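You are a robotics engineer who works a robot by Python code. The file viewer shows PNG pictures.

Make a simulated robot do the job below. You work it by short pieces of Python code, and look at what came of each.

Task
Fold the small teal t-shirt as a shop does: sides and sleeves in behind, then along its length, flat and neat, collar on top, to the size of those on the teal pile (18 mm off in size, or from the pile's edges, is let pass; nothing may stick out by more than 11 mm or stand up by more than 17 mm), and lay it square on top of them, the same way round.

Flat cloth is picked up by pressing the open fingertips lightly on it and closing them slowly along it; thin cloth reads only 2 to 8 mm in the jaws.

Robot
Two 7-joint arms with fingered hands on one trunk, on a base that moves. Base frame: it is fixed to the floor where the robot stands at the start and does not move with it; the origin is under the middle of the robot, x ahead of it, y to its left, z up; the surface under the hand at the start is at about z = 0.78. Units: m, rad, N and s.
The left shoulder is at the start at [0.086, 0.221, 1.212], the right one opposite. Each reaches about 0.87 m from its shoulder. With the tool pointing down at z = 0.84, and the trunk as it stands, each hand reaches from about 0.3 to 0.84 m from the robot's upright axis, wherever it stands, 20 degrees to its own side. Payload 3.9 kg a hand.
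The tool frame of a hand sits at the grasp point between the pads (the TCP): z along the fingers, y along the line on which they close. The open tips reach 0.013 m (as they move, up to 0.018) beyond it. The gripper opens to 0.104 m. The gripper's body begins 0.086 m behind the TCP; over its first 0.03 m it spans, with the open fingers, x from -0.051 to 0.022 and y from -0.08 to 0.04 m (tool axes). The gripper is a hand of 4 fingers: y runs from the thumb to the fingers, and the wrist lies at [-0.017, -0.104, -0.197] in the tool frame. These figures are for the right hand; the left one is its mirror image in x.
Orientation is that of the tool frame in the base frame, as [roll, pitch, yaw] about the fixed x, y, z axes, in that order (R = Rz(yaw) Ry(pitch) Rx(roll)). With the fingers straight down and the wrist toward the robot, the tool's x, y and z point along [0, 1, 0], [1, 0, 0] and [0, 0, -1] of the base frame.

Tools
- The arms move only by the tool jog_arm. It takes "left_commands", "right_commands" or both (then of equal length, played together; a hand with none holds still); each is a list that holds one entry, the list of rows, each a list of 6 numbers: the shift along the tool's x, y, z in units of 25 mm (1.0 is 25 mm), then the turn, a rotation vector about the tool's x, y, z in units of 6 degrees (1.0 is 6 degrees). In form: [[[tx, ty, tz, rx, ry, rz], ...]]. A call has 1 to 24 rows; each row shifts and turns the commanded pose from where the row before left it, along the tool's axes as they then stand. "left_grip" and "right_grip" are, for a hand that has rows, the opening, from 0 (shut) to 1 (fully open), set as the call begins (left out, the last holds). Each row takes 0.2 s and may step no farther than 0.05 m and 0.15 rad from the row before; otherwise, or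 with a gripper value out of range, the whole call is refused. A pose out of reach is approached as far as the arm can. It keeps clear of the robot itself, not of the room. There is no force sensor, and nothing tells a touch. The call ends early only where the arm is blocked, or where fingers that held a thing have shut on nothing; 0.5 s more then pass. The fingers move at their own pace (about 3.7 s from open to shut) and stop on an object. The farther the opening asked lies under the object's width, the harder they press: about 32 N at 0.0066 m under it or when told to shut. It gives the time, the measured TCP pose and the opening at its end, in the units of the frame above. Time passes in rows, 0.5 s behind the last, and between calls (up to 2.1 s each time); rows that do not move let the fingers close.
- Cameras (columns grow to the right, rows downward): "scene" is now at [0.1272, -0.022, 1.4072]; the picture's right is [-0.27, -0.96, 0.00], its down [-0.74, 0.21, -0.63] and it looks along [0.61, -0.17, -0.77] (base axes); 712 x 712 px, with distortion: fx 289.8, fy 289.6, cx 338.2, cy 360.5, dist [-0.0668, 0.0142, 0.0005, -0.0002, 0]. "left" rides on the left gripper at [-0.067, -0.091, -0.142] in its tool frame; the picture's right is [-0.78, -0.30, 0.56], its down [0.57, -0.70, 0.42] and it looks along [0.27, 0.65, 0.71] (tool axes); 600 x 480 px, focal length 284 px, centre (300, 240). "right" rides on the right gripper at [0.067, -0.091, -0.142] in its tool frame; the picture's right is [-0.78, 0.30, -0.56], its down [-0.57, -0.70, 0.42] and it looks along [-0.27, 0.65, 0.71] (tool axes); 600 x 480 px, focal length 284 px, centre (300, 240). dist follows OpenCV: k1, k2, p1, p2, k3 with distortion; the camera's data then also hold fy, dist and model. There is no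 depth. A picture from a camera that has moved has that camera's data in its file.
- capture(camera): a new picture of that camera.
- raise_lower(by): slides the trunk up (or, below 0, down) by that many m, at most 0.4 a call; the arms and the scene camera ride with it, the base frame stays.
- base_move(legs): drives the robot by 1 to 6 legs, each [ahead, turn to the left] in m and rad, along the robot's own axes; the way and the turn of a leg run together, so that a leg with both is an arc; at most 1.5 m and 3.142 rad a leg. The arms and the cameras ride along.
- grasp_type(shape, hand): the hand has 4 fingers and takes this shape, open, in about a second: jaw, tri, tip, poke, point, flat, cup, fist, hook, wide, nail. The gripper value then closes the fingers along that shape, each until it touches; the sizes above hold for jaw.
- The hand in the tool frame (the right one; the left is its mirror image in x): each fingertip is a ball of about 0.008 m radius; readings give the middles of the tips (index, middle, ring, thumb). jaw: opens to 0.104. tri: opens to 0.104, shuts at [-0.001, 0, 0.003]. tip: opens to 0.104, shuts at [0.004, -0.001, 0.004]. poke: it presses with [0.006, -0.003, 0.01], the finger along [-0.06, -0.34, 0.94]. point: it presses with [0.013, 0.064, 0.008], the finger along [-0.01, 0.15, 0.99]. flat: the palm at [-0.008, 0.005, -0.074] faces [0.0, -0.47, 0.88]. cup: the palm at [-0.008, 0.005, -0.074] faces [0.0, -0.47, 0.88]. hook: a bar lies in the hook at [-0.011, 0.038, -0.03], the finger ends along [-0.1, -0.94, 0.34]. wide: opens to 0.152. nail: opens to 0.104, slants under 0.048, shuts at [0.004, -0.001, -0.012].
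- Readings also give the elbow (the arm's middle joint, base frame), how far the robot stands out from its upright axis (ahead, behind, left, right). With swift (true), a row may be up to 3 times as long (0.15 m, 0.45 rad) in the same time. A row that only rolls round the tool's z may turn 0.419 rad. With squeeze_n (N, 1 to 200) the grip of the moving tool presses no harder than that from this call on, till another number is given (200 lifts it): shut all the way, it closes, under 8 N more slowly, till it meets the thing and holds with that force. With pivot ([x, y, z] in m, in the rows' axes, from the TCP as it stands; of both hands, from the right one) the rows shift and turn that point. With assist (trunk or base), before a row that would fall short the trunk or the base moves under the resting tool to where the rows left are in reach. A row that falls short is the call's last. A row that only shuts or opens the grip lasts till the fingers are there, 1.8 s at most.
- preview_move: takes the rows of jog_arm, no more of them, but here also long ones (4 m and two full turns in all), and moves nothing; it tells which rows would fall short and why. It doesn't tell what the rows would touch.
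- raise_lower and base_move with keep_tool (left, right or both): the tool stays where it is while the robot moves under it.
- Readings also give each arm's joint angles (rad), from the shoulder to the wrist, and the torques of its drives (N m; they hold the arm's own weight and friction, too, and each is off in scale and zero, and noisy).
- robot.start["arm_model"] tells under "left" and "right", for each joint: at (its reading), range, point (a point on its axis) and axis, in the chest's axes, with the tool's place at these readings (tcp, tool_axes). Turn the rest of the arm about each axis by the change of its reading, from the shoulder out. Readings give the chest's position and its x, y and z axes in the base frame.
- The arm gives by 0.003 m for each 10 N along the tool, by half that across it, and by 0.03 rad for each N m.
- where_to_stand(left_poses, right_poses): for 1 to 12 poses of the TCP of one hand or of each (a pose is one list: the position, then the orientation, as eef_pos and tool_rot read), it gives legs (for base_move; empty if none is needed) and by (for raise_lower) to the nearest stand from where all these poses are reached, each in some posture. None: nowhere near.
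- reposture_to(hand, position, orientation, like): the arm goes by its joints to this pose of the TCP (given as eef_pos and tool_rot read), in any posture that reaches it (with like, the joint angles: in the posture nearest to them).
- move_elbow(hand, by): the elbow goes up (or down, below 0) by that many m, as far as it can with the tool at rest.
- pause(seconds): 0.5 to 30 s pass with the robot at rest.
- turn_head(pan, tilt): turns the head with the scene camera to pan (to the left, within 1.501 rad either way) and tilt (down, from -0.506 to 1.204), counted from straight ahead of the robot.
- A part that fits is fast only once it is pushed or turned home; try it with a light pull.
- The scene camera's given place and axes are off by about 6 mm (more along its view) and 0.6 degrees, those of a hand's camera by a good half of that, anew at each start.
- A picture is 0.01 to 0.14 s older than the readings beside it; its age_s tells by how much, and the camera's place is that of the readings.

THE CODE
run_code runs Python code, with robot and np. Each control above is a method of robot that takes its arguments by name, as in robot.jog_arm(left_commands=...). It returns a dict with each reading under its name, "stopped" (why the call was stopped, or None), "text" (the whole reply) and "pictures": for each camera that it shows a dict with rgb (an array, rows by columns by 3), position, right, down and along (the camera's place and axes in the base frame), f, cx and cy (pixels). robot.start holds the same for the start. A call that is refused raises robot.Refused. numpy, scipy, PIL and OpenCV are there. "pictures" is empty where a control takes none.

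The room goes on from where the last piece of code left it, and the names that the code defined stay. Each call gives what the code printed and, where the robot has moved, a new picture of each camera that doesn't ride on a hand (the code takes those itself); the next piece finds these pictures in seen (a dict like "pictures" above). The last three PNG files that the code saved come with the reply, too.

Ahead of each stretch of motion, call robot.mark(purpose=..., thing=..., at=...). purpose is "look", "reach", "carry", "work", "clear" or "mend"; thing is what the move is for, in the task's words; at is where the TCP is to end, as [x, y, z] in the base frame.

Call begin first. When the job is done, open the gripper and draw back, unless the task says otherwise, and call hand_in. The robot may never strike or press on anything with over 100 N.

Request:
begin()

```text
The code runs in /workdir/runs/start0.
t: 0.0
left_eef_pos: [0.6175, 0.1064, 1.0958]
left_tool_rot: [3.14, 0.0, 1.581]
left_gripper_width: 0.1037
left_shape: jaw
left_fingertips: [[-0.0113, 0.0596, 0.003], [0.0106, 0.0595, 0.004], [0.0355, 0.0602, 0.0005], [0.0005, -0.0598, 0.0005]]
left_joint angles: [0.918, 0.627, -0.559, 1.911, 0.62, -1.78, 0.911]
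left_joint torques: [17.19, 5.01, 6.44, 3.38, -0.77, 0.53, -0.04]
left_elbow: [0.3231, 0.3391, 1.092]
right_eef_pos: [0.435, -0.31, 1.0196]
right_tool_rot: [-3.14, 0.009, 1.567]
right_gripper_width: 0.1037
right_shape: jaw
right_fingertips: [[0.0129, 0.0587, 0.0029], [-0.0109, 0.0603, 0.0034], [-0.0347, 0.0581, 0.0], [0.0006, -0.0595, 0.0012]]
right_joint angles: [0.127, 0.201, 0.175, 2.508, 0.251, -1.997, 0.08]
right_joint torques: [8.77, 2.65, 1.05, 6.14, -0.36, 0.96, 0.07]
right_elbow: [0.1379, -0.284, 0.9279]
trunk travel left (down, up): [-0.657, 0.283]
robot x, y, heading: [0.0004, 0.0006, -0.0]
stands out: [0.69, 0.24, 0.41, 0.36]
chest position: [0.0002, -0.0001, 1.2045]
chest axes: [[1.0, 0.0, -0.0002], [0.0, 1.0, 0.0], [0.0002, 0.0, 1.0]]
head pan, tilt: [-0.278, 0.885]
at 0 s; pictures: scene
```

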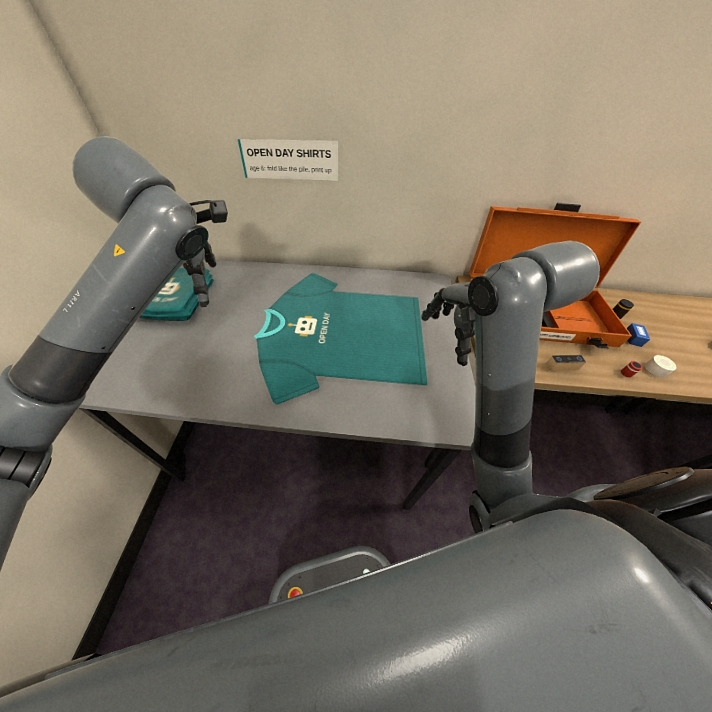

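```python
import numpy as np, cv2
from PIL import Image
print(robot.start.keys())
print(robot.start['arm_model'])
P={}
for c in ['scene','left','right']:
    r=robot.capture(camera=c)
    p=r['pictures'][c]; P[c]=p
    print(c,{k:v for k,v in p.items() if k!='rgb'})
    im=Image.fromarray(p['rgb'])
    im=im.resize((im.width*2,im.height*2),Image.LANCZOS)
    im.save(f'{c}0.png')
print(r['text'])
```

```text
dict_keys(['stopped', 'text', 't', 'left_eef_pos', 'left_tool_rot', 'left_gripper_width', 'left_shape', 'left_fingertips', 'left_joint angles', 'left_joint torques', 'left_elbow', 'right_eef_pos', 'right_tool_rot', 'right_gripper_width', 'right_shape', 'right_fingertips', 'right_joint angles', 'right_joint torques', 'right_elbow', 'trunk travel left (down, up)', 'robot x, y, heading', 'stands out', 'chest position', 'chest axes', 'head pan, tilt', 'pictures', 'arm_model'])
{'left': {'at': [0.91787, 0.6264, -0.55763, 1.91131, 0.62012, -1.77954, 0.91089], 'range': [[-1.15192, 2.96706], [-0.40143, 2.56563], [-2.56563, 2.56563], [0.03491, 2.51327], [-2.86234, 2.86234], [-2.00713, 2.00713], [-3.00197, 3.00197]], 'point': [[0.0698, 0.1536, 0.0001], [0.0861, 0.2207, 0.0078], [0.1514, 0.262, -0.0317], [0.3231, 0.3392, -0.1119], [0.3901, 0.2622, -0.0633], [0.5123, 0.1219, 0.088], [0.5455, 0.1223, 0.0442]], 'axis': [[0.0001, -0.9553, -0.2955], [0.6074, -0.2347, 0.7589], [-0.7524, -0.4764, 0.4549], [-0.1053, -0.5947, -0.797], [-0.3616, 0.7695, -0.5265], [-0.624, -0.6193, -0.4766], [-0.6028, -0.0068, 0.7979]], 'slides': [False, False, False, False, False, False, False], 'tcp': [0.6172, 0.1064, -0.1084], 'tool_axes': [[-0.0103, 0.9999, 0.0007], [0.9999, 0.0103, 0.0012], [0.0012, 0.0007, -1.0]]}, 'right': {'at': [0.12776, 0.20001, 0.17401, 2.50874, 0.25168, -1.99718, 0.08081], 'range':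 [[-1.15192, 2.96706], [-0.40143, 2.56563], [-2.56563, 2.56563], [0.03491, 2.51327], [-2.86234, 2.86234], [-2.00713, 2.00713], [-3.00197, 3.00197]], 'point': [[0.0698, -0.1535, 0.0001], [0.0724, -0.223, 0.0002], [0.0834, -0.24, -0.0841], [0.1383, -0.2837, -0.2763], [0.216, -0.2816, -0.1942], [0.3303, -0.3244, 0.0122], [0.3633, -0.325, -0.0317]], 'axis': [[-0.0001, -0.9553, 0.2955], [-0.9918, -0.0376, -0.1218], [0.1269, -0.1964, -0.9723], [-0.1592, -0.9715, 0.1754], [0.4767, 0.0799, 0.8754], [0.0611, -0.9965, 0.0577], [0.6012, -0.0095, -0.799]], 'slides': [False, False, False, False, False, False, False], 'tcp': [0.4346, -0.3098, -0.1846], 'tool_axes': [[0.0035, 1.0, -0.0092], [1.0, -0.0035, -0.0007], [-0.0007, -0.0092, -1.0]]}}
scene {'position': array([ 0.1272, -0.022 ,  1.4072]), 'right': array([-0.2744, -0.9616,  0.    ]), 'down': array([-0.7439,  0.2122, -0.6336]), 'along': array([ 0.6093, -0.1739, -0.7736]), 'f': 289.8, 'cx': 338.2, 'cy': 360.5, 'fy': 289.6, 'dist': array([-0.0668,  0.0142,  0.0005, -0.0002,  0.    ]), 'model': 'radial', 'age_s': 0.078}
left {'position': array([0.5278, 0.0375, 1.2377]), 'right': array([-0.2887, -0.7776, -0.5585]), 'down': array([-0.7071,  0.5665, -0.4233]), 'along': array([ 0.6456,  0.2727, -0.7133]), 'f': 283.7, 'cx': 300.0, 'cy': 240.0, 'age_s': 0.098}
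right {'position': array([ 0.3441, -0.2409,  1.1609]), 'right': array([ 0.2944, -0.7725,  0.5627]), 'down': array([-0.7044, -0.5732, -0.4185]), 'along': array([ 0.6458, -0.2732, -0.7129]), 'f': 283.7, 'cx': 300.0, 'cy': 240.0, 'age_s': 0.07}
taken
at 0 s; pictures: scene0.png, left0.png, right0.png
```

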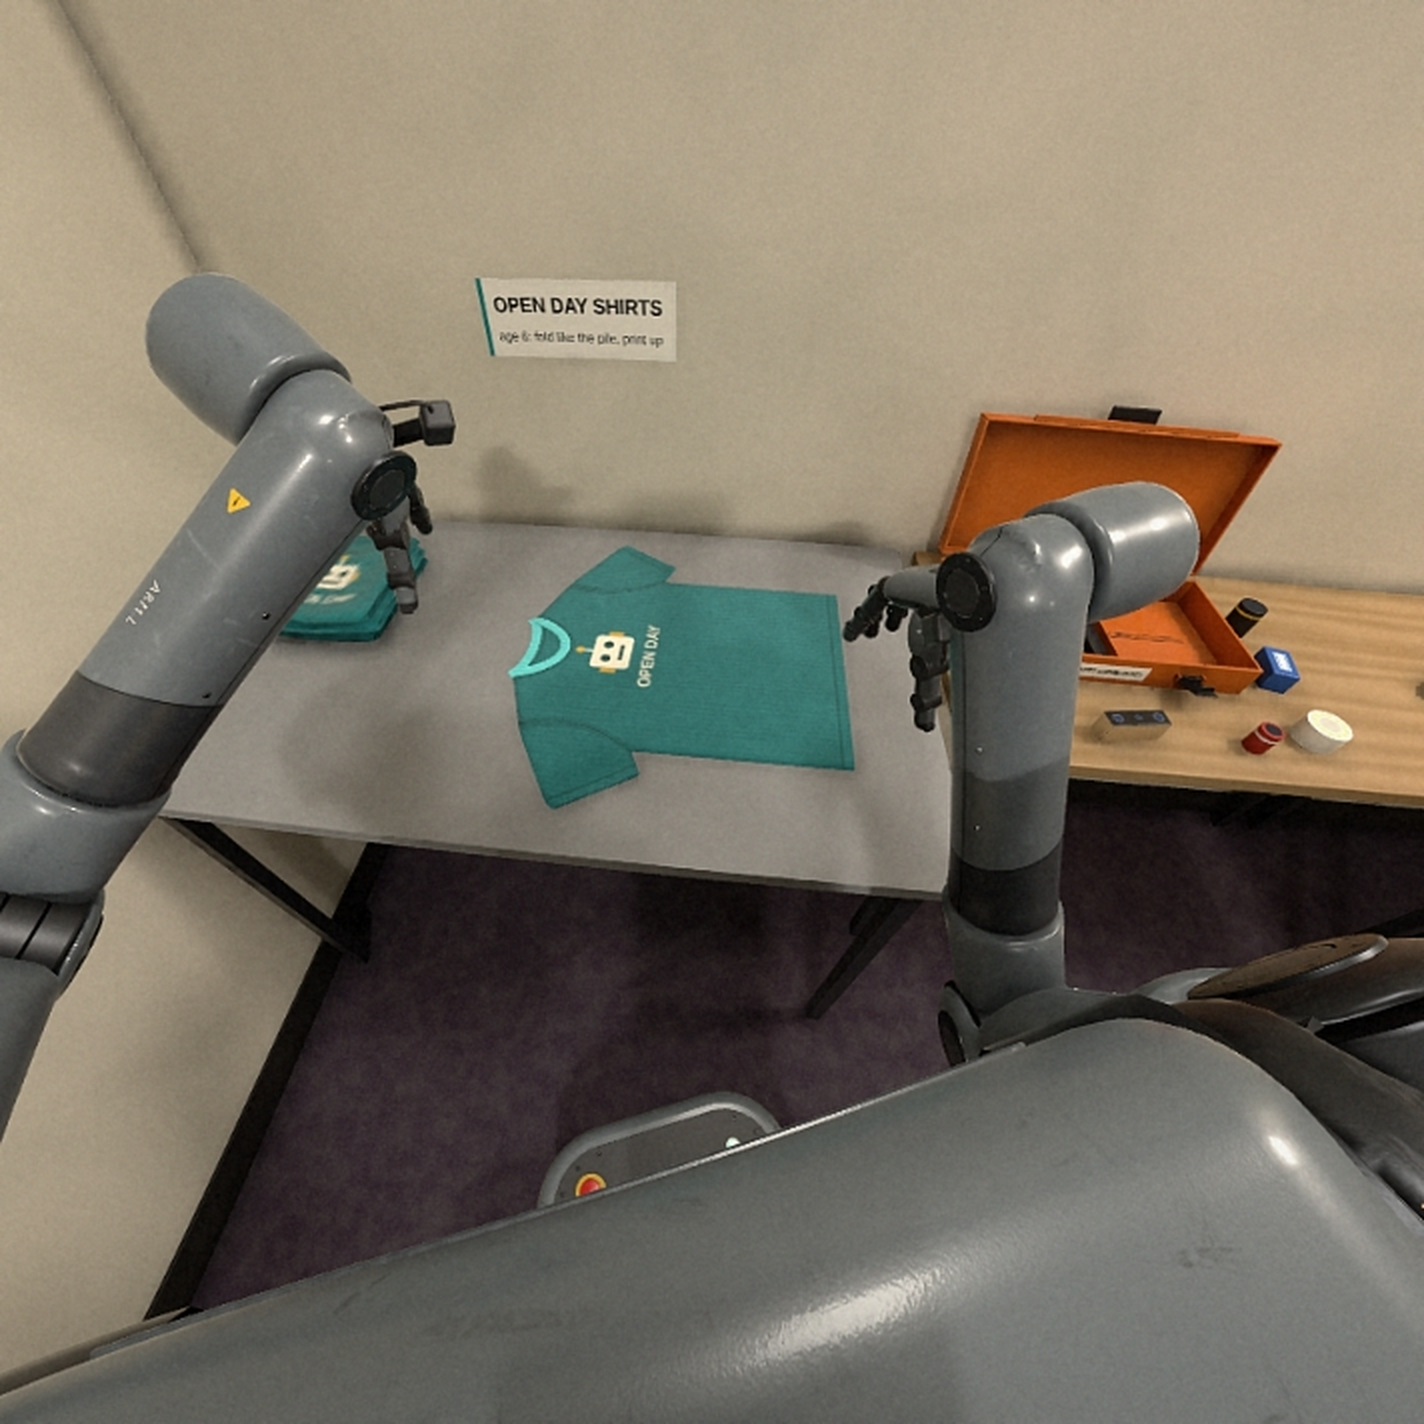

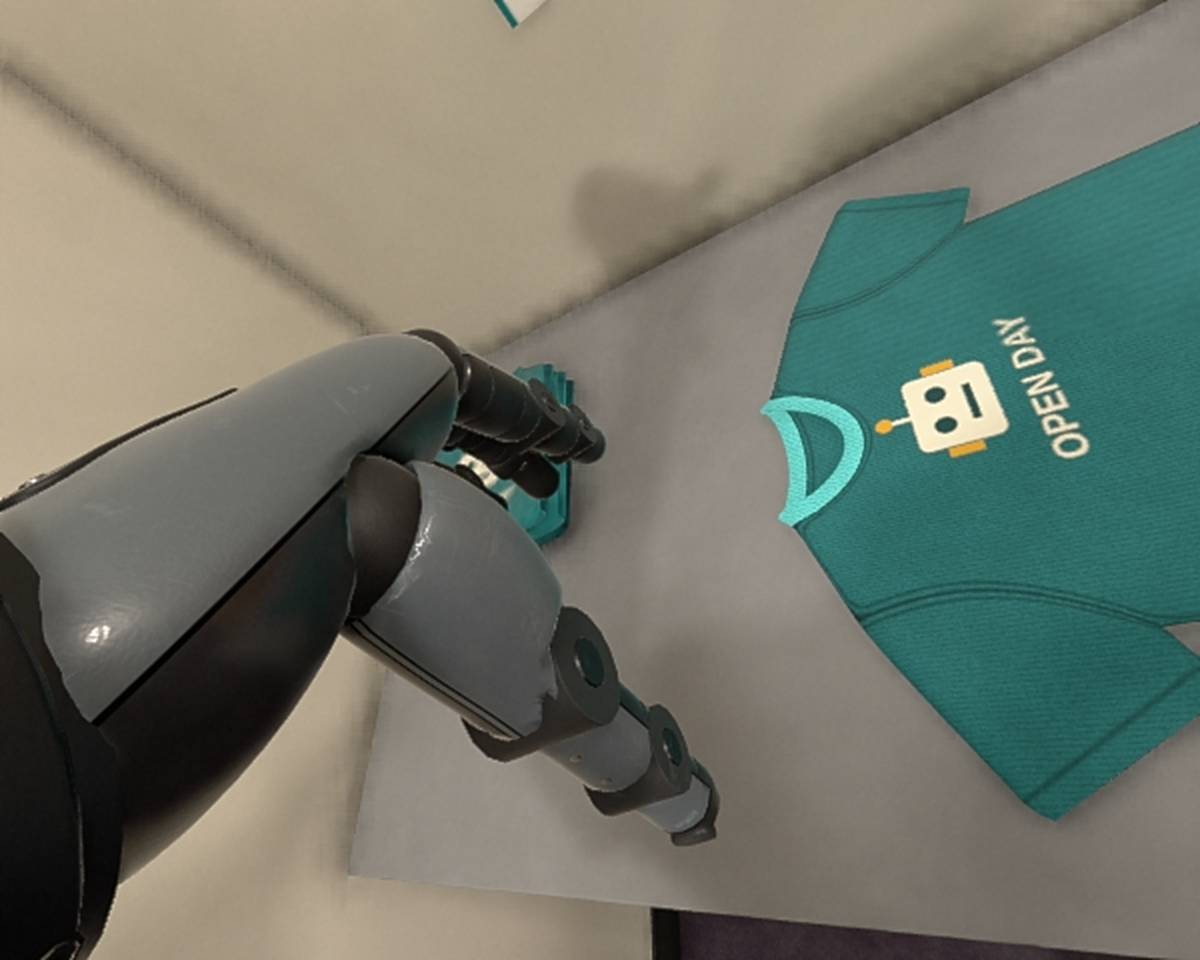

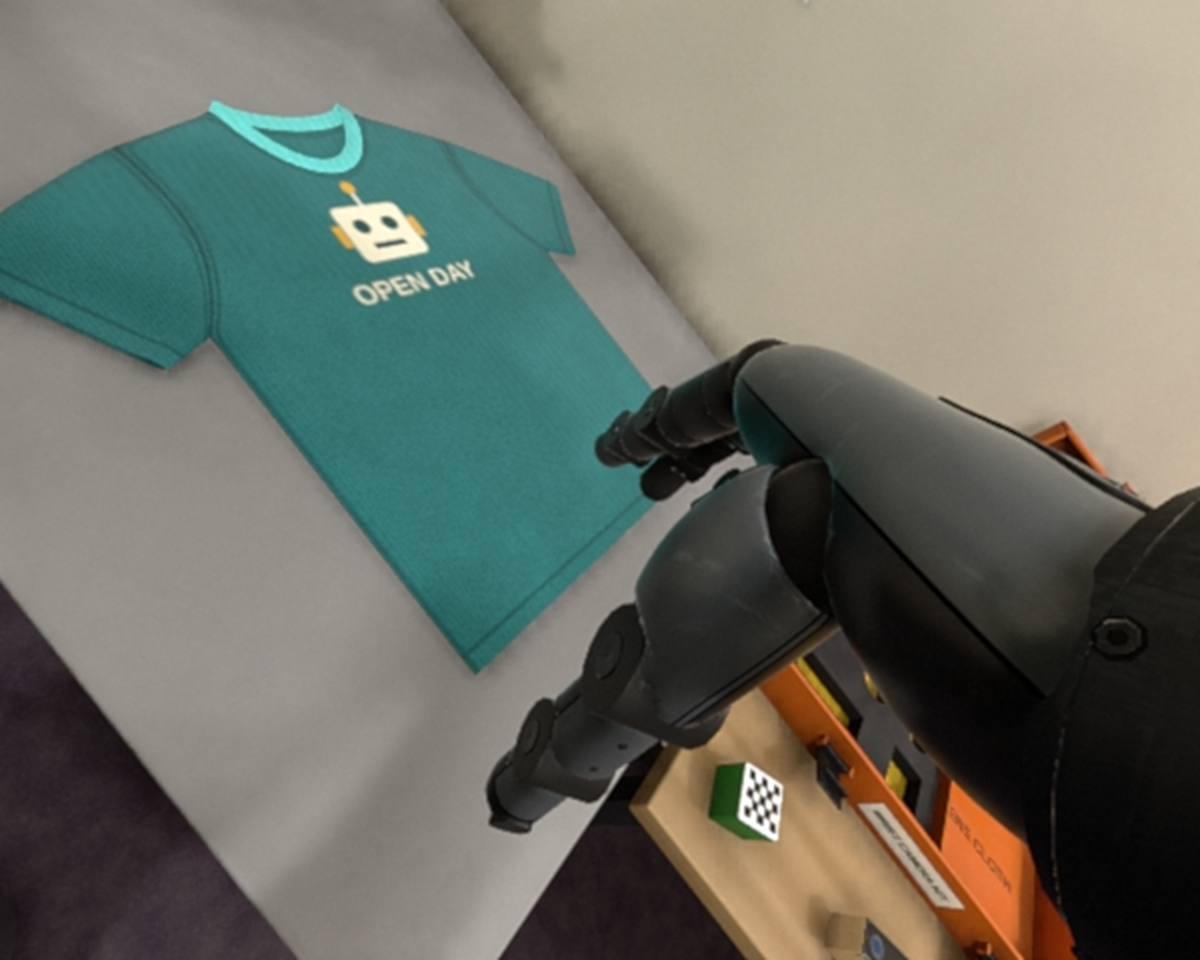

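```python
from scipy.spatial.transform import Rotation as Rot
def proj(p,X):
    X=np.asarray(X,float); d=X-p['position']
    x=d@p['right']; y=d@p['down']; z=d@p['along']
    z=np.where(z>1e-3,z,np.nan)
    x=x/z;y=y/z
    if 'dist' in p and p['dist'] is not None:
        k1,k2,p1,p2,k3=p['dist']; r2=x*x+y*y
        f=1+k1*r2+k2*r2*r2+k3*r2**3
        x,y=x*f+2*p1*x*y+p2*(r2+2*x*x), y*f+p1*(r2+2*y*y)+2*p2*x*y
    return np.stack([p['cx']+p['f']*x,p['cy']+p.get('fy',p['f'])*y],-1)
def ray(p,uv):
    K=np.array([[p['f'],0,p['cx']],[0,p.get('fy',p['f']),p['cy']],[0,0,1]])
    D=np.array(p['dist'],float) if 'dist' in p else np.zeros(5)
    n=cv2.undistortPointsIter(np.array(uv,float).reshape(-1,1,2),K,D,None,None,(cv2.TERM_CRITERIA_COUNT,50,1e-9)).reshape(-1,2)
    return n[:,:1]*p['right']+n[:,1:]*p['down']+p['along']
def bp(p,uv,z):
    d=ray(p,uv); t=(z-p['position'][2])/d[:,2]
    return p['position']+d*t[:,None]
def tri(obs):
    A=np.zeros((3,3));b=np.zeros(3)
    for p,uv in obs:
        d=ray(p,[uv])[0]; d/=np.linalg.norm(d); M=np.eye(3)-np.outer(d,d); A+=M; b+=M@p['position']
    X=np.linalg.solve(A,b)
    return X,[np.round(proj(p,X)-uv,1) for p,uv in obs]
def ortho(p,z=0.78,xr=(0.25,1.1),yr=(-0.55,0.7),res=0.001,grid=0.05):
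    xs=np.arange(xr[1],xr[0],-res); ys=np.arange(yr[1],yr[0],-res)
    X,Y=np.meshgrid(xs,ys,indexing='ij')
    uv=proj(p,np.stack([X,Y,np.full_like(X,z)],-1)).astype(np.float32)
    uv=np.nan_to_num(uv,nan=-10)
    im=cv2.remap(p['rgb'],uv[...,0],uv[...,1],cv2.INTER_CUBIC)
    if grid:
        ov=im.copy()
        for x in np.arange(np.ceil(xr[0]/grid)*grid,xr[1],grid):
            r=int(round((xr[1]-x)/res)); cv2.line(ov,(0,r),(im.shape[1],r),(255,255,0),1)
        for y in np.arange(np.ceil(yr[0]/grid)*grid,yr[1],grid):
            c=int(round((yr[1]-y)/res)); cv2.line(ov,(c,0),(c,im.shape[0]),(255,255,0),1)
        im=cv2.addWeighted(im,0.75,ov,0.25,0)
        for x in np.arange(np.ceil(xr[0]/grid)*grid,xr[1],grid):
            r=int(round((xr[1]-x)/res)); cv2.putText(im,f'{x:.2f}',(2,r-2),0,0.4,(255,255,0),1)
        for y in np.arange(np.ceil(yr[0]/grid)*grid,yr[1],grid):
            c=int(round((yr[1]-y)/res)); cv2.putText(im,f'{y:.2f}',(c+2,12),0,0.4,(255,255,0),1)
    return im
def save(im,n): Image.fromarray(im).save(n)
for c in P: save(ortho(P[c]),f'o_{c}.png')
S,L,R_=P['scene'],P['left'],P['right']
h=lambda u,v:np.array([u/2-0.25,v/2-0.25])
print(tri([(S,h(508,673)),(L,h(779,518)),(R_,h(213,100))]))
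print(tri([(S,h(528,618)),(L,h(761,411)),(R_,h(339,103))]))
print(tri([(S,h(675,568)),(L,h(969,188)),(R_,h(576,254))]))
print(tri([(S,h(853,769)),(R_,h(477,673))]))
print(tri([(S,h(639,775)),(R_,h(168,369))]))
print(tri([(S,h(554,809)),(L,h(1057,821))]))
```

```text
(array([0.78573059, 0.06428962, 0.77226472]), [array([-2.1,  1.5]), array([ 3.1, -2. ]), array([ 1.6, -1.3])])
(array([0.89977348, 0.0207392 , 0.77261882]), [array([-1.9,  2.4]), array([ 2.5, -3.1]), array([ 1.5, -1.8])])
(array([ 0.97688548, -0.25298086,  0.76887646]), [array([-2.1,  0.9]), array([ 2.1, -1.4]), array([2. , 0.5])])
(array([ 0.46970413, -0.35255878,  0.79957157]), [array([-0.5, -0.3]), array([0.2, 1.1])])
(array([ 0.54164463, -0.0900512 ,  0.78845372]), [array([0.1, 0.2]), array([ 0.2, -0.5])])
(array([0.52490244, 0.02829955, 0.78282513]), [array([-2. ,  0.7]), array([ 4. , -2.4])])
at 0 s; pictures: o_scene.png, o_left.png, o_right.png
```

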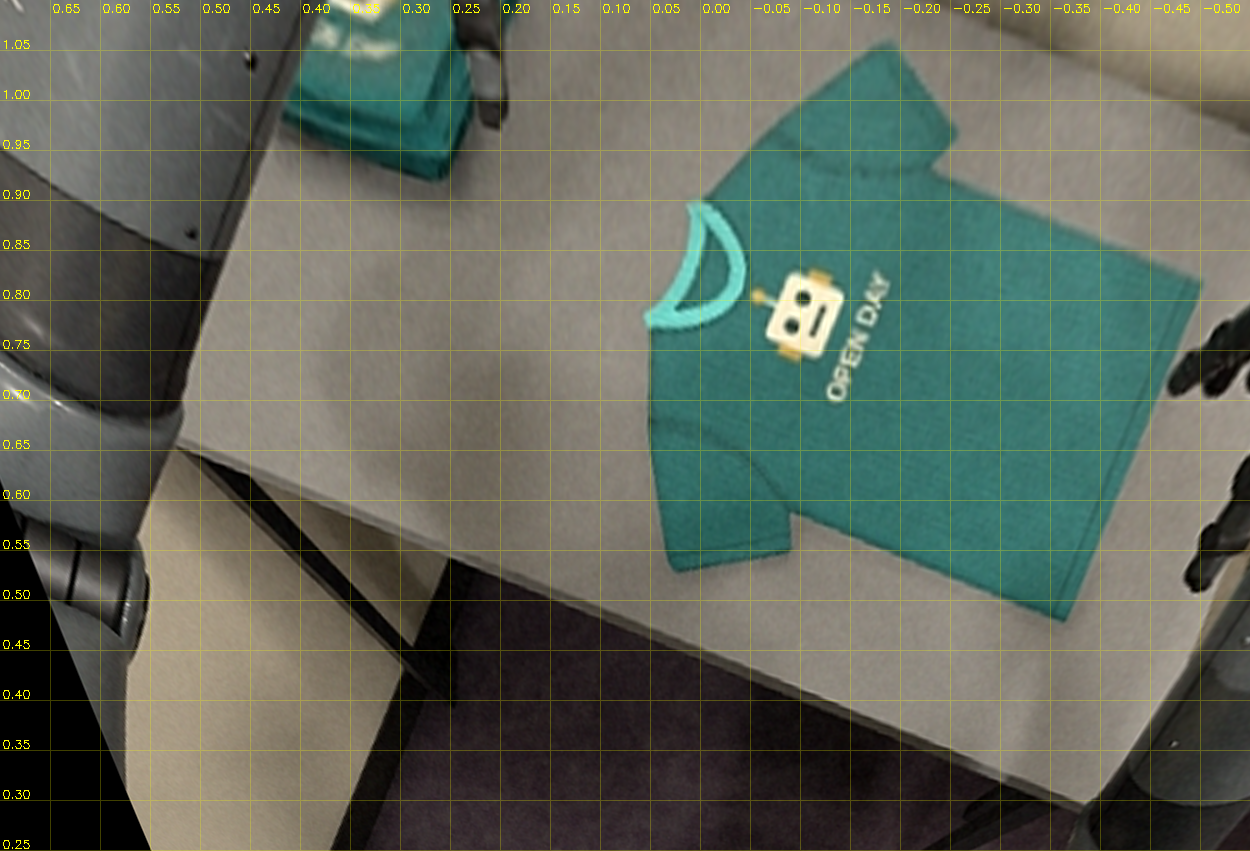

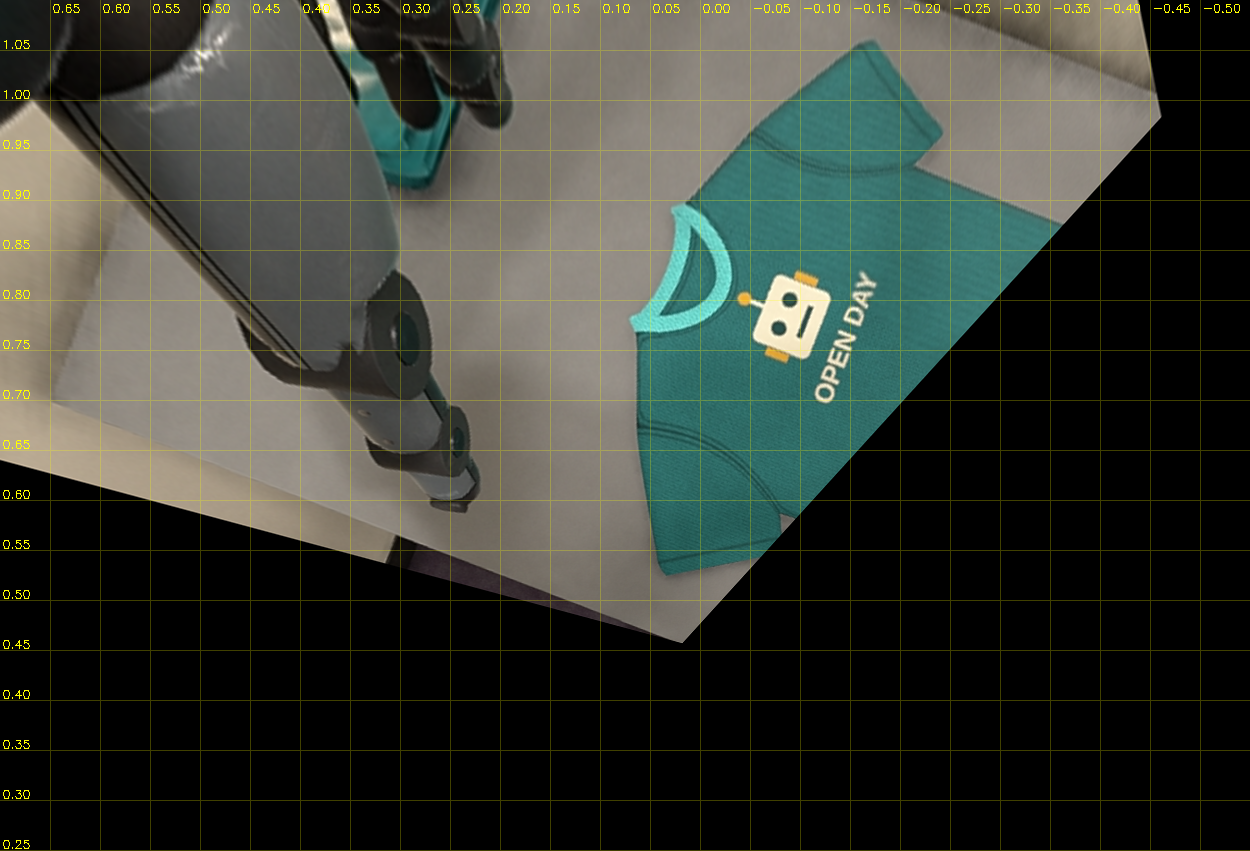

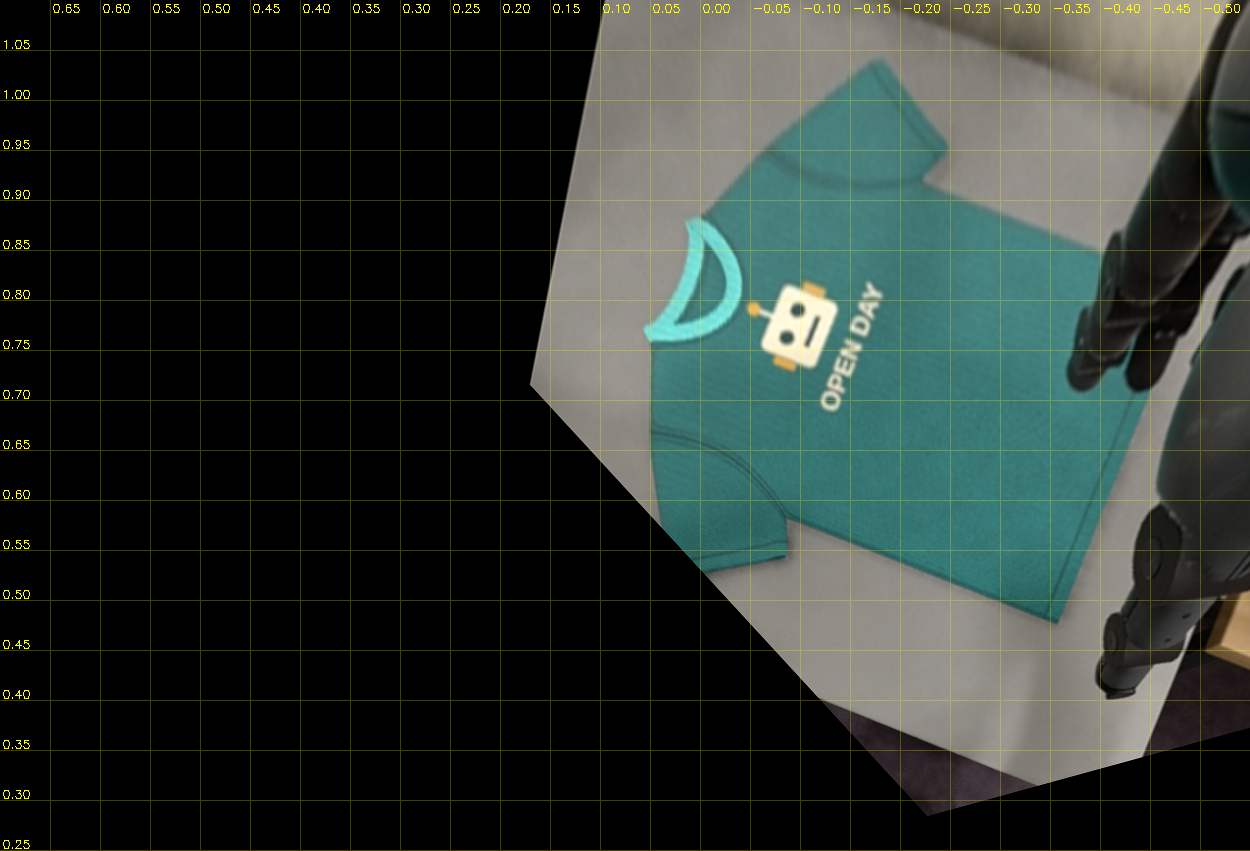

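```python
def crop(p,box,k=4,name='c.png'):
    im=Image.fromarray(p['rgb']).crop(box); im=im.resize((im.width*k,im.height*k),Image.BICUBIC); im.save(name)
crop(S,(120,240,260,340),8,'c1.png')
e=bp(S,[h(165,811),h(940,890)],0.78); print(e, np.degrees(np.arctan2(*(e[0]-e[1])[:2])))
e=bp(R_,[h(0,581),h(298,959)],0.78); print(e, np.degrees(np.arctan2(*(e[0]-e[1])[:2])))
e=bp(L,[h(350,875),h(1199,958)],0.78); print(e, np.degrees(np.arctan2(*(e[0]-e[1])[:2])))
TH=np.radians(-21.7)
U=np.array([np.cos(TH),np.sin(TH),0]);V=np.array([-np.sin(TH),np.cos(TH),0]);Z=np.array([0,0,1.])
RT=np.stack([U,V,Z],1)
def W(q): return np.asarray(q,float)@RT.T
def T(x): return np.asarray(x,float)@RT
def orthoT(p,z=0.78,ur=(0.35,1.15),vr=(-0.35,0.95),res=0.001,grid=0.05,alpha=0.22):
    us=np.arange(ur[1],ur[0],-res); vs=np.arange(vr[1],vr[0],-res)
    X,Y=np.meshgrid(us,vs,indexing='ij')
    uv=proj(p,W(np.stack([X,Y,np.full_like(X,z)],-1))).astype(np.float32)
    uv=np.nan_to_num(uv,nan=-10)
    im=cv2.remap(p['rgb'],uv[...,0],uv[...,1],cv2.INTER_CUBIC)
    if grid:
        ov=im.copy()
        gu=np.arange(np.ceil(ur[0]/grid)*grid,ur[1],grid); gv=np.arange(np.ceil(vr[0]/grid)*grid,vr[1],grid)
        for x in gu:
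            r=int(round((ur[1]-x)/res)); cv2.line(ov,(0,r),(im.shape[1],r),(255,255,0),1)
        for y in gv:
            c=int(round((vr[1]-y)/res)); cv2.line(ov,(c,0),(c,im.shape[0]),(255,255,0),1)
        im=cv2.addWeighted(im,1-alpha,ov,alpha,0)
        for x in gu:
            r=int(round((ur[1]-x)/res)); cv2.putText(im,f'{x:.2f}',(2,r-2),0,0.4,(255,255,0),1)
        for y in gv:
            c=int(round((vr[1]-y)/res)); cv2.putText(im,f'{y:.2f}',(c+2,12),0,0.4,(255,255,0),1)
    return im
save(orthoT(S),'o_scene.png')
def Rdown(yaw=0,tilt=0,roll=0):
    # table frame; yaw about z (deg, left +); tilt: fingers toward tool +y (deg); roll: fingers toward tool +x
    R0=np.array([[0,1,0],[1,0,0],[0,0,-1.]])
    return Rot.from_euler('z',yaw,degrees=True).as_matrix()@R0@Rot.from_euler('y',roll,degrees=True).as_matrix()@Rot.from_euler('x',-tilt,degrees=True).as_matrix()
def pose6(q,R): return list(W(q))+list(Rot.from_matrix(RT@R).as_euler('xyz'))
r=robot.where_to_stand(left_poses=[pose6([0.85,0.32,0.79],Rdown()),pose6([0.95,0.32,1.2],Rdown(0,20)),pose6([0.55,0.32,0.79],Rdown(0,30)),pose6([0.93,0.23,0.79],Rdown())],
   right_poses=[pose6([0.85,-0.14,0.79],Rdown()),pose6([0.95,-0.14,1.2],Rdown(0,20)),pose6([0.55,-0.14,0.79],Rdown(0,30))])
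print(r)
print(Rdown(0,30))
```

```text
[[ 0.65936518  0.51626727  0.78      ]
 [ 0.29807043 -0.38469444  0.78      ]] 21.851283956316735
[[ 0.40180723 -0.11889607  0.78      ]
 [ 0.31476485 -0.3370424   0.78      ]] 21.75245338296672
[[0.6970543  0.64485288 0.78      ]
 [0.45771196 0.01796872 0.78      ]] 20.89669416885738
{'stopped': None, 'text': 'legs: [[0.0, -0.197], [0.3824, 0.0], [0.0, 0.197]]\nby: 0.0', 'legs': [[0.0, -0.197], [0.3824, 0.0], [0.0, 0.197]], 'by': 0.0, 'pictures': {}}
[[ 0.         0.8660254  0.5      ]
 [ 1.         0.         0.       ]
 [ 0.         0.5       -0.8660254]]
at 0 s; pictures: scene, c1.png, o_scene.png
```

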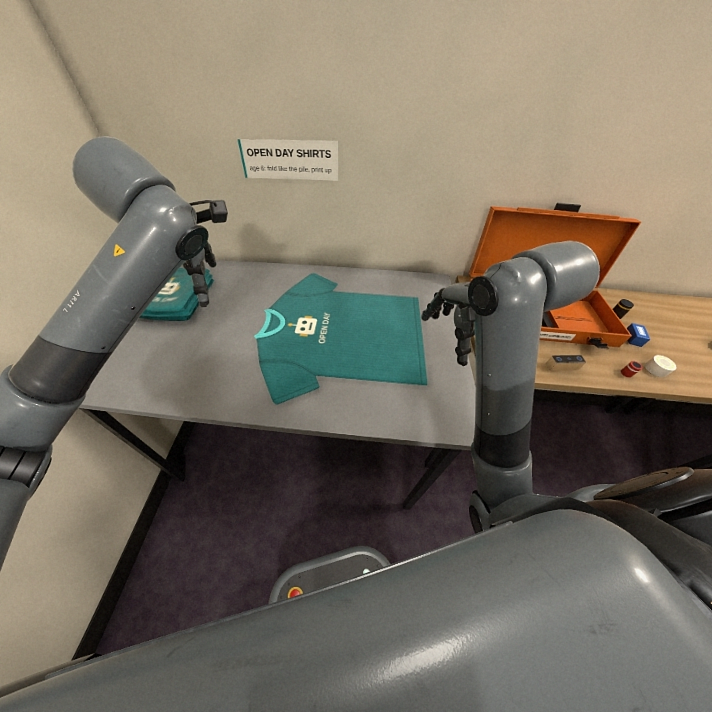

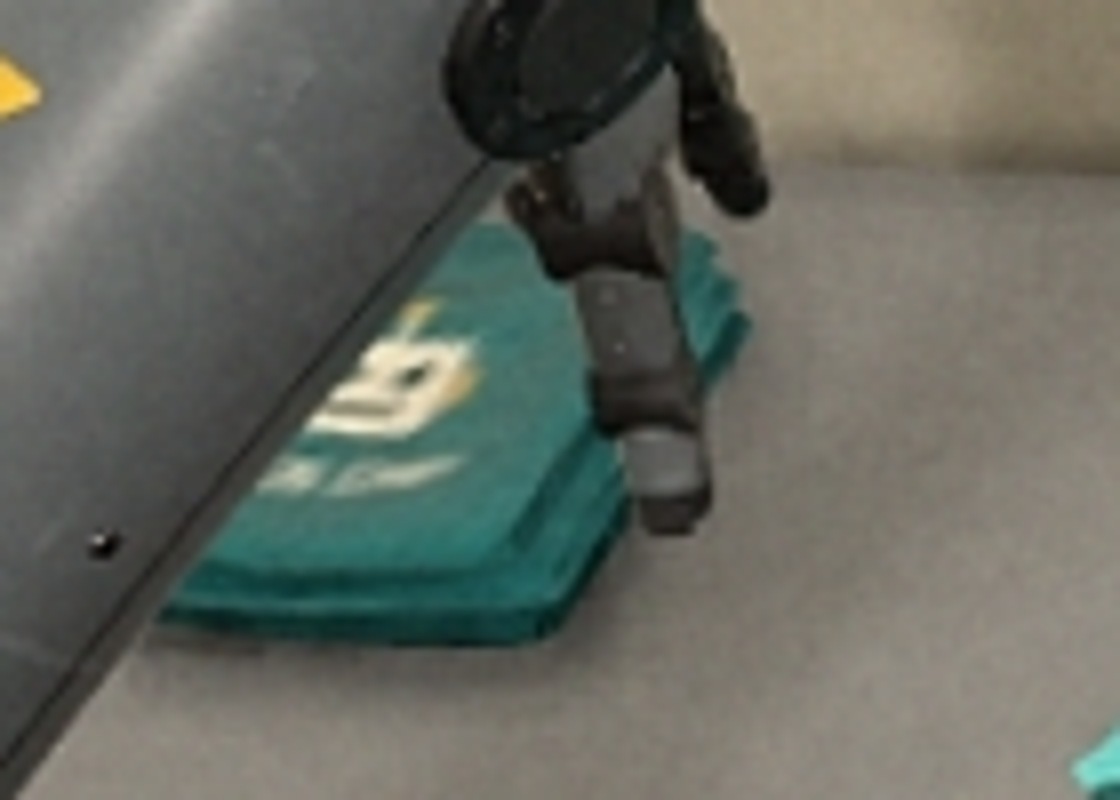

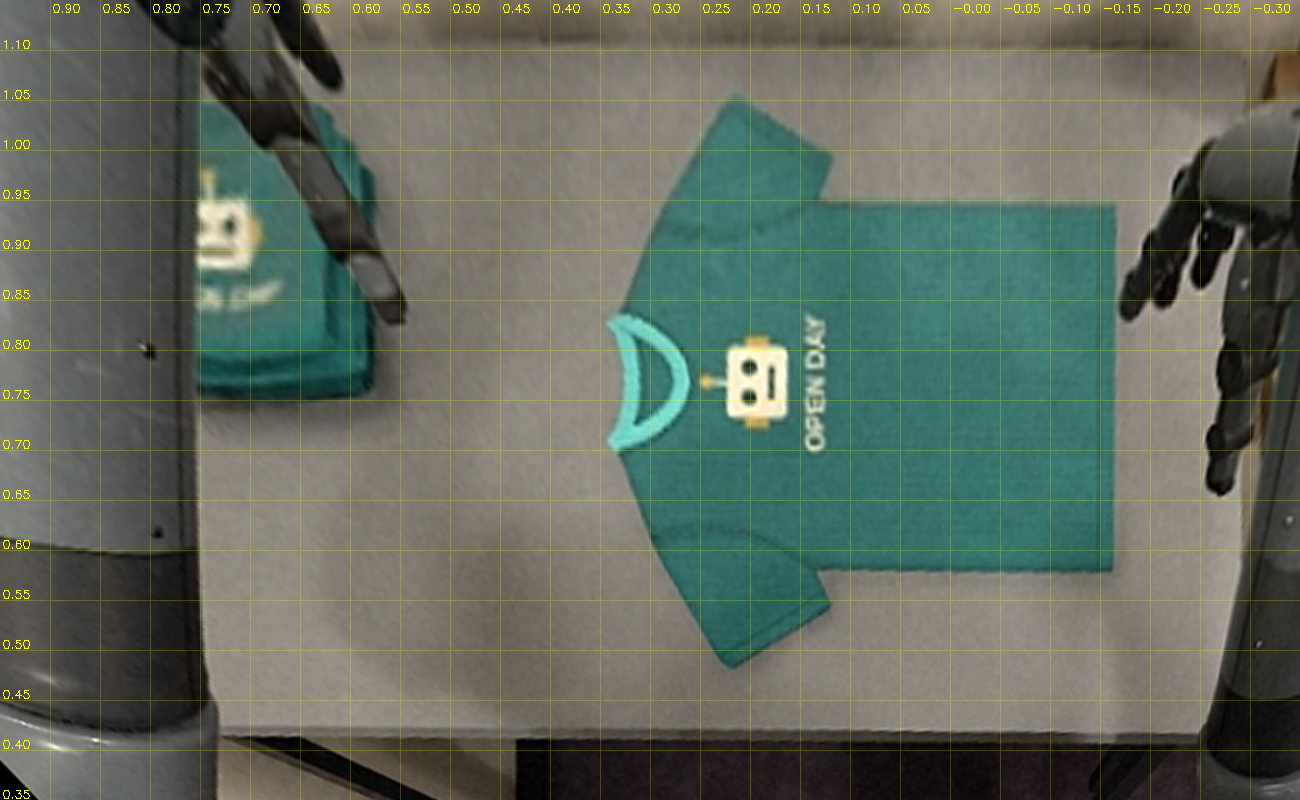

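```python
from scipy.optimize import least_squares
AM=robot.start['arm_model']
def fk(hand,q,pts=False):
    m=AM[hand]; R=np.eye(3); t=np.zeros(3); out=[]
    for i in range(7):
        a=np.array(m['axis'][i]); p=np.array(m['point'][i])
        out.append(R@p+t)
        Ri=Rot.from_rotvec(a/np.linalg.norm(a)*(q[i]-m['at'][i])).as_matrix()
        t=R@(p-Ri@p)+t; R=R@Ri
    x=R@np.array(m['tcp'])+t; Rt=R@np.array(m['tool_axes']).T
    return (x,Rt,np.array(out)) if pts else (x,Rt)
def ik(hand,x,R,q0=None,tries=6,margin=0.03):
    m=AM[hand]; rg=np.array(m['range']); lo=rg[:,0]+margin; hi=rg[:,1]-margin
    best=None; rng=np.random.default_rng(0)
    for k in range(tries):
        qs=np.clip(q0 if (q0 is not None and k==0) else np.array([0.7,0.5,-0.3,1.5,0.3,-1.3,0.5])+rng.normal(0,0.5 if k else 0,7),lo+1e-3,hi-1e-3)
        def f(q):
            xx,RR=fk(hand,q); return np.r_[xx-x,0.2*Rot.from_matrix(RR@R.T).as_rotvec(),0.0005*(q-qs)]
        s=least_squares(f,qs,bounds=(lo,hi),max_nfev=60); e=np.linalg.norm(s.fun[:6])
        if best is None or e<best[0]: best=(e,s.x)
        if e<0.0007: break
    return best
def reach(hand,q,R,base,zc=1.2045,q0=None,tries=3):
    # base=(u,v,heading deg in table frame)
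    Rb=Rot.from_euler('z',base[2],degrees=True).as_matrix()
    return ik(hand,Rb.T@(np.array(q)-[base[0],base[1],zc]),Rb.T@R,q0,tries)
for bu in [0.14,0.2]:
  for zc in [1.2045,1.3]:
    print(bu,zc)
    for q,R in [([0.87,0.31,0.79],Rdown()),([0.66,0.31,0.79],Rdown()),([0.95,0.31,1.2],Rdown(0,20)),([0.95,0.31,1.15],Rdown(0,0)),([0.55,0.31,0.79],Rdown(0,30)),([0.95,0.22,0.79],Rdown()),([0.5,0.22,0.79],Rdown()),([0.85,0.22,0.8],Rdown(0,-25)),([0.5,0.31,1.17],Rdown(0,0))]:
        e,qq=reach('left',q,R,(bu,0.09,0),zc); print('  ',q,round(e,4),np.round(qq,2))
print(bp(S,[[335,550],[385,552],[272,600]],0.25),bp(S,[[335,550],[385,552],[272,600]],0.15))
```

```text
0.14 1.2045
   [0.87, 0.31, 0.79] 0.0 [ 0.66  0.35 -0.44  1.05  0.31 -0.94  0.45]
   [0.66, 0.31, 0.79] 0.0 [-0.02  0.51 -0.43  1.97  0.1  -1.16  0.6 ]
   [0.95, 0.31, 1.2] 0.0 [ 1.17  0.5  -0.29  1.19  0.41 -1.27  0.4 ]
   [0.95, 0.31, 1.15] 0.0 [ 1.43  0.42 -0.36  0.67  0.58 -1.37  0.26]
   [0.55, 0.31, 0.79] 0.0 [-0.77  0.04 -0.32  2.13 -0.4  -0.25  0.32]
   [0.95, 0.22, 0.79] 0.0152 [ 1.28  0.18 -1.93  0.36  1.55 -0.46  0.76]
   [0.5, 0.22, 0.79] 0.0 [-0.34  0.59 -0.79  2.31 -0.35 -1.22  0.92]
   [0.85, 0.22, 0.8] 0.0003 [ 1.25  0.2  -1.28  0.37  1.35 -1.07  0.43]
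   [0.5, 0.31, 1.17] 0.0428 [-0.95  1.87  1.59  2.48  1.84 -1.43  1.04]
0.14 1.3
   [0.87, 0.31, 0.79] 0.0 [ 0.75  0.23 -0.52  0.59  0.33 -0.61  0.44]
   [0.66, 0.31, 0.79] 0.0 [-0.04  0.43 -0.48  1.69  0.   -0.9   0.63]
   [0.95, 0.31, 1.2] 0.0 [ 0.98  0.47 -0.31  1.26  0.34 -1.14  0.44]
   [0.95, 0.31, 1.15] 0.0 [ 1.22  0.4  -0.36  0.8   0.52 -1.28  0.3 ]
   [0.55, 0.31, 0.79] 0.0 [-0.37  0.78 -0.7   1.69 -1.46 -0.59  2.16]
   [0.95, 0.22, 0.79] 0.0504 [ 1.18  0.11 -2.52  0.36  1.55 -0.18  1.31]
   [0.5, 0.22, 0.79] 0.0 [-0.35  0.54 -0.81  2.   -0.44 -0.97  1.04]
   [0.85, 0.22, 0.8] 0.0256 [ 1.17  0.17 -1.63  0.36  1.56 -0.79  0.51]
   [0.5, 0.31, 1.17] 0.0679 [ 0.16 -0.37 -0.35  2.48 -0.8  -1.98 -0.2 ]
0.2 1.2045
   [0.87, 0.31, 0.79] 0.0 [ 0.44  0.41 -0.43  1.4   0.25 -1.05  0.51]
   [0.66, 0.31, 0.79] 0.0 [-0.21  0.54 -0.44  2.14  0.03 -1.15  0.62]
   [0.95, 0.31, 1.2] 0.0 [ 1.01  0.54 -0.23  1.53  0.39 -1.43  0.45]
   [0.95, 0.31, 1.15] 0.0 [ 1.16  0.49 -0.26  1.21  0.52 -1.61  0.37]
   [0.55, 0.31, 0.79] 0.0 [-0.59  1.04 -0.69  2.12 -1.29 -0.75  2.01]
   [0.95, 0.22, 0.79] 0.0 [ 0.81  0.19 -0.53  0.84  0.23 -0.9   0.59]
   [0.5, 0.22, 0.79] 0.0 [-0.44  0.77 -0.91  2.4  -0.5  -1.19  1.11]
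   [0.85, 0.22, 0.8] 0.0 [ 0.76  0.22 -0.47  1.06  0.44 -1.46  0.5 ]
   [0.5, 0.31, 1.17] 0.073 [-0.82  1.82  1.62  2.48  2.07 -1.58  1.03]
0.2 1.3
   [0.87, 0.31, 0.79] 0.0 [ 0.45  0.32 -0.47  1.08  0.19 -0.78  0.52]
   [0.66, 0.31, 0.79] 0.0 [-0.2   0.53 -0.53  1.86 -0.07 -0.88  0.73]
   [0.95, 0.31, 1.2] 0.0 [ 0.8   0.51 -0.27  1.58  0.31 -1.28  0.49]
   [0.95, 0.31, 1.15] 0.0 [ 0.97  0.46 -0.29  1.28  0.47 -1.48  0.4 ]
   [0.55, 0.31, 0.79] 0.0001 [-0.51  0.83 -0.7   1.76 -1.59 -0.65  2.27]
   [0.95, 0.22, 0.79] 0.0047 [ 1.15  0.12 -2.21  0.36  1.53 -0.31  1.02]
   [0.5, 0.22, 0.79] 0.0 [-0.47  0.65 -0.88  2.07 -0.59 -0.94  1.19]
   [0.85, 0.22, 0.8] 0.0 [ 0.83  0.15 -0.61  0.68  0.52 -1.14  0.48]
   [0.5, 0.31, 1.17] 0.1034 [-0.03 -0.37 -0.65  2.48 -1.1  -1.98 -0.16]
[[ 0.23573026 -0.04176218  0.25      ]
 [ 0.18229578 -0.20397681  0.25      ]
 [ 0.15511852  0.18733389  0.25      ]] [[ 0.24510896 -0.04346994  0.15      ]
 [ 0.18705691 -0.21970243  0.15      ]
 [ 0.15753111  0.20542358  0.15      ]]
at 0 s; pictures: none, as the robot has not moved
```

```python
robot.mark(purpose='reach',thing='small teal t-shirt',at=list(W([0.79,0.176,1.096])))
r=robot.base_move(legs=[[0.186,0.0],[0.0,-0.379]])
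print(r['text'])
last=r
```

```text
t: 3.1
left_eef_pos: [0.7984, -0.1329, 1.0955]
left_tool_rot: [-3.141, -0.002, 1.197]
left_gripper_width: 0.1037
left_shape: jaw
left_fingertips: [[-0.0113, 0.0596, 0.003], [0.0106, 0.0595, 0.004], [0.0355, 0.0602, 0.0005], [0.0005, -0.0598, 0.0005]]
left_joint angles: [0.916, 0.627, -0.559, 1.913, 0.62, -1.78, 0.911]
left_joint torques: [17.53, 4.8, 6.72, 3.09, -0.78, 0.47, -0.03]
left_elbow: [0.6129, 0.1939, 1.0919]
right_eef_pos: [0.474, -0.4501, 1.0196]
right_tool_rot: [-3.14, 0.009, 1.184]
right_gripper_width: 0.1037
right_shape: jaw
right_fingertips: [[0.0129, 0.0587, 0.0029], [-0.0109, 0.0603, 0.0034], [-0.0339, 0.0609, 0.0003], [0.0006, -0.0595, 0.0012]]
right_joint angles: [0.127, 0.201, 0.173, 2.508, 0.251, -1.997, 0.082]
right_joint torques: [8.55, 2.71, 1.19, 6.04, -0.31, 0.96, 0.06]
right_elbow: [0.2089, -0.315, 0.9281]
trunk travel left (down, up): [-0.657, 0.283]
robot x, y, heading: [0.1844, -0.0001, -0.38]
stands out: [0.69, 0.24, 0.41, 0.36]
chest position: [0.1865, -0.0006, 1.2045]
chest axes: [[0.9273, -0.3744, -0.0001], [0.3744, 0.9273, 0.0005], [-0.0001, -0.0006, 1.0]]
head pan, tilt: [-0.278, 0.885]
at 3 s; pictures: scene
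```

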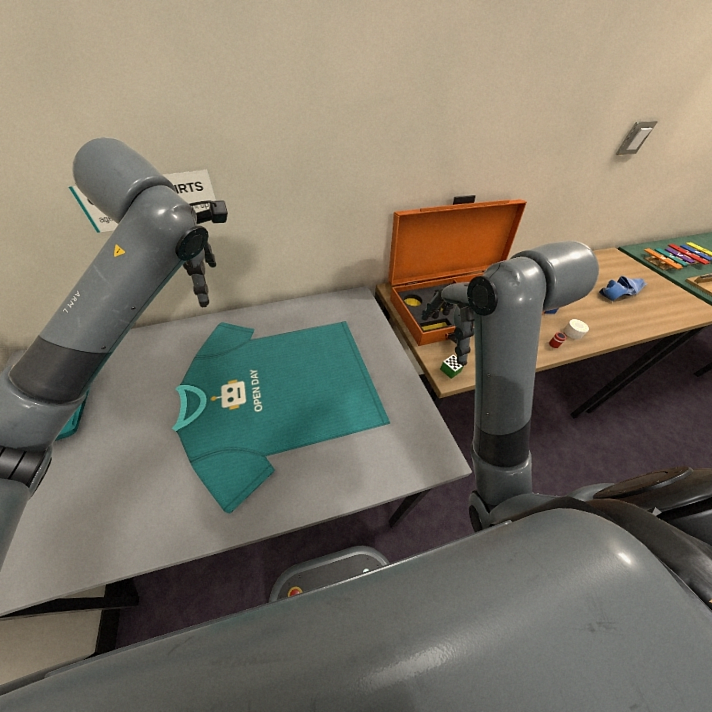

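```python
from scipy.spatial.transform import Slerp
from scipy.interpolate import PchipInterpolator
def meas(r,hand):
    return T(r[hand+'_eef_pos']), RT.T@Rot.from_euler('xyz',r[hand+'_tool_rot']).as_matrix()
CMD={hd:meas(last,hd) for hd in ['left','right']}
def rows_from(start,poses):
    p,R=start; rows=[]
    for q,Rq in poses:
        d=R.T@(np.array(q)-p); w=Rot.from_matrix(R.T@Rq).as_rotvec()
        rows.append([float(x) for x in np.r_[d/0.025,w/np.radians(6)]]); p,R=np.array(q,float),Rq
    return rows
def path(start,wps,n,ease=True):
    # smooth path through waypoints [(pos,R)], n rows
    pts=np.array([start[0]]+[w[0] for w in wps],float); Rs=Rot.from_matrix(np.array([start[1]]+[w[1] for w in wps]))
    d=np.linalg.norm(np.diff(pts,axis=0),axis=1)+0.1*(Rs[:-1].inv()*Rs[1:]).magnitude()+1e-6
    s=np.r_[0,np.cumsum(d)]; s/=s[-1]
    t=np.arange(1,n+1)/n
    if ease: t=0.5*t+0.5*(0.5-0.5*np.cos(np.pi*t))
    t=np.clip(t,0,1)
    Pp=PchipInterpolator(s,pts)(t); RR=Slerp(s,Rs)(t).as_matrix()
    return list(zip(Pp,RR))
def show(r,hands=('left','right')):
    print('t',r['t'],'stopped',r['stopped'],'chest z',r['chest position'][2])
    for hd in hands:
        p,R=meas(r,hd)
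        print(hd,'pos',np.round(p,4),'err mm',np.round((p-CMD[hd][0])*1000,1),'rot err',np.round(Rot.from_matrix(R@CMD[hd][1].T).as_rotvec(),3),'w',r[hd+'_gripper_width'])
        print('   tips',r[hd+'_fingertips']); print('   q',r[hd+'_joint angles'],'tq',r[hd+'_joint torques'],'elbow',np.round(T(r[hd+'_elbow']),3))
def mkargs(left,right):
    kw={}
    if left is not None: kw['left_commands']=[rows_from(CMD['left'],left)]
    if right is not None: kw['right_commands']=[rows_from(CMD['right'],right)]
    return kw
def prev(left=None,right=None):
    r=robot.preview_move(**mkargs(left,right)); print(r['text']); return r
def go(left=None,right=None,lg=None,rg=None,quiet=False,**extra):
    global last
    kw=mkargs(left,right)
    if lg is not None: kw['left_grip']=float(lg)
    if rg is not None: kw['right_grip']=float(rg)
    r=robot.jog_arm(**kw,**extra); last=r
    if left is not None: CMD['left']=(np.array(left[-1][0],float),left[-1][1])
    if right is not None: CMD['right']=(np.array(right[-1][0],float),right[-1][1])
    if not quiet or r['stopped']: show(r)
    if r['stopped']: print(r['text'])
    return r
def cap(c): return robot.capture(camera=c)['pictures'][c]
def big(p,name,k=2):
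    im=Image.fromarray(p['rgb']); im.resize((int(im.width*k),int(im.height*k)),Image.LANCZOS).save(name)
P1={c:cap(c) for c in ['scene','left','right']}
Lp=path(CMD['left'],[([0.872,0.285,0.86],Rdown())],12)
Rp=path(CMD['right'],[([0.872,-0.14,0.86],Rdown())],12)
prev(Lp,Rp)
robot.mark(purpose='look',thing='teal pile',at=list(W(CMD['left'][0])))
robot.turn_head(pan=0.3,tilt=0.85)
robot.mark(purpose='reach',thing='small teal t-shirt',at=list(W([0.872,0.285,0.86])))
go(Lp,Rp,lg=0.52,rg=0.52)
P2={c:cap(c) for c in ['scene','left','right']}
big(P2['scene'],'s.png');big(P2['left'],'l.png');big(P2['right'],'r.png')
```

```text
every row is in reach
left fingertips at the last pose, as now bent (base frame): [[0.966, -0.09, 0.857], [0.976, -0.069, 0.856], [0.985, -0.047, 0.86], [0.86, -0.035, 0.859]]
right fingertips at the last pose, as now bent (base frame): [[0.818, -0.463, 0.858], [0.81, -0.485, 0.857], [0.801, -0.507, 0.861], [0.703, -0.43, 0.859]]
t 7.3 stopped None chest z 1.2039
left pos [0.8722 0.2853 0.8599] err mm [ 0.2  0.3 -0.1] rot err [-0.003  0.002 -0.   ] w 0.0535
   tips [[-0.0103, 0.0345, 0.0044], [0.0111, 0.0354, 0.0032], [0.0325, 0.0351, -0.0003], [-0.0001, -0.0352, 0.0018]]
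   q [0.639, 0.648, -0.642, 1.452, 0.497, -1.105, 0.686] tq [17.41, 7.16, 6.57, 5.37, -0.9, 0.6, 0.05] elbow [0.443 0.429 1.032]
right pos [ 0.8726 -0.1397  0.8602] err mm [0.6 0.3 0.2] rot err [-0.002  0.002 -0.002] w 0.0534
   tips [[0.0101, 0.0344, 0.0041], [-0.0117, 0.0352, 0.0041], [-0.0331, 0.0345, -0.0003], [0.0, -0.0359, 0.0027]]
   q [0.56, 0.236, -0.222, 1.367, 0.155, -1.229, 0.344] tq [17.78, 2.07, 2.72, 10.02, -0.94, 1.02, 0.08] elbow [ 0.431 -0.198  0.981]
at 7 s; pictures: scene, s.png, l.png, r.png
```

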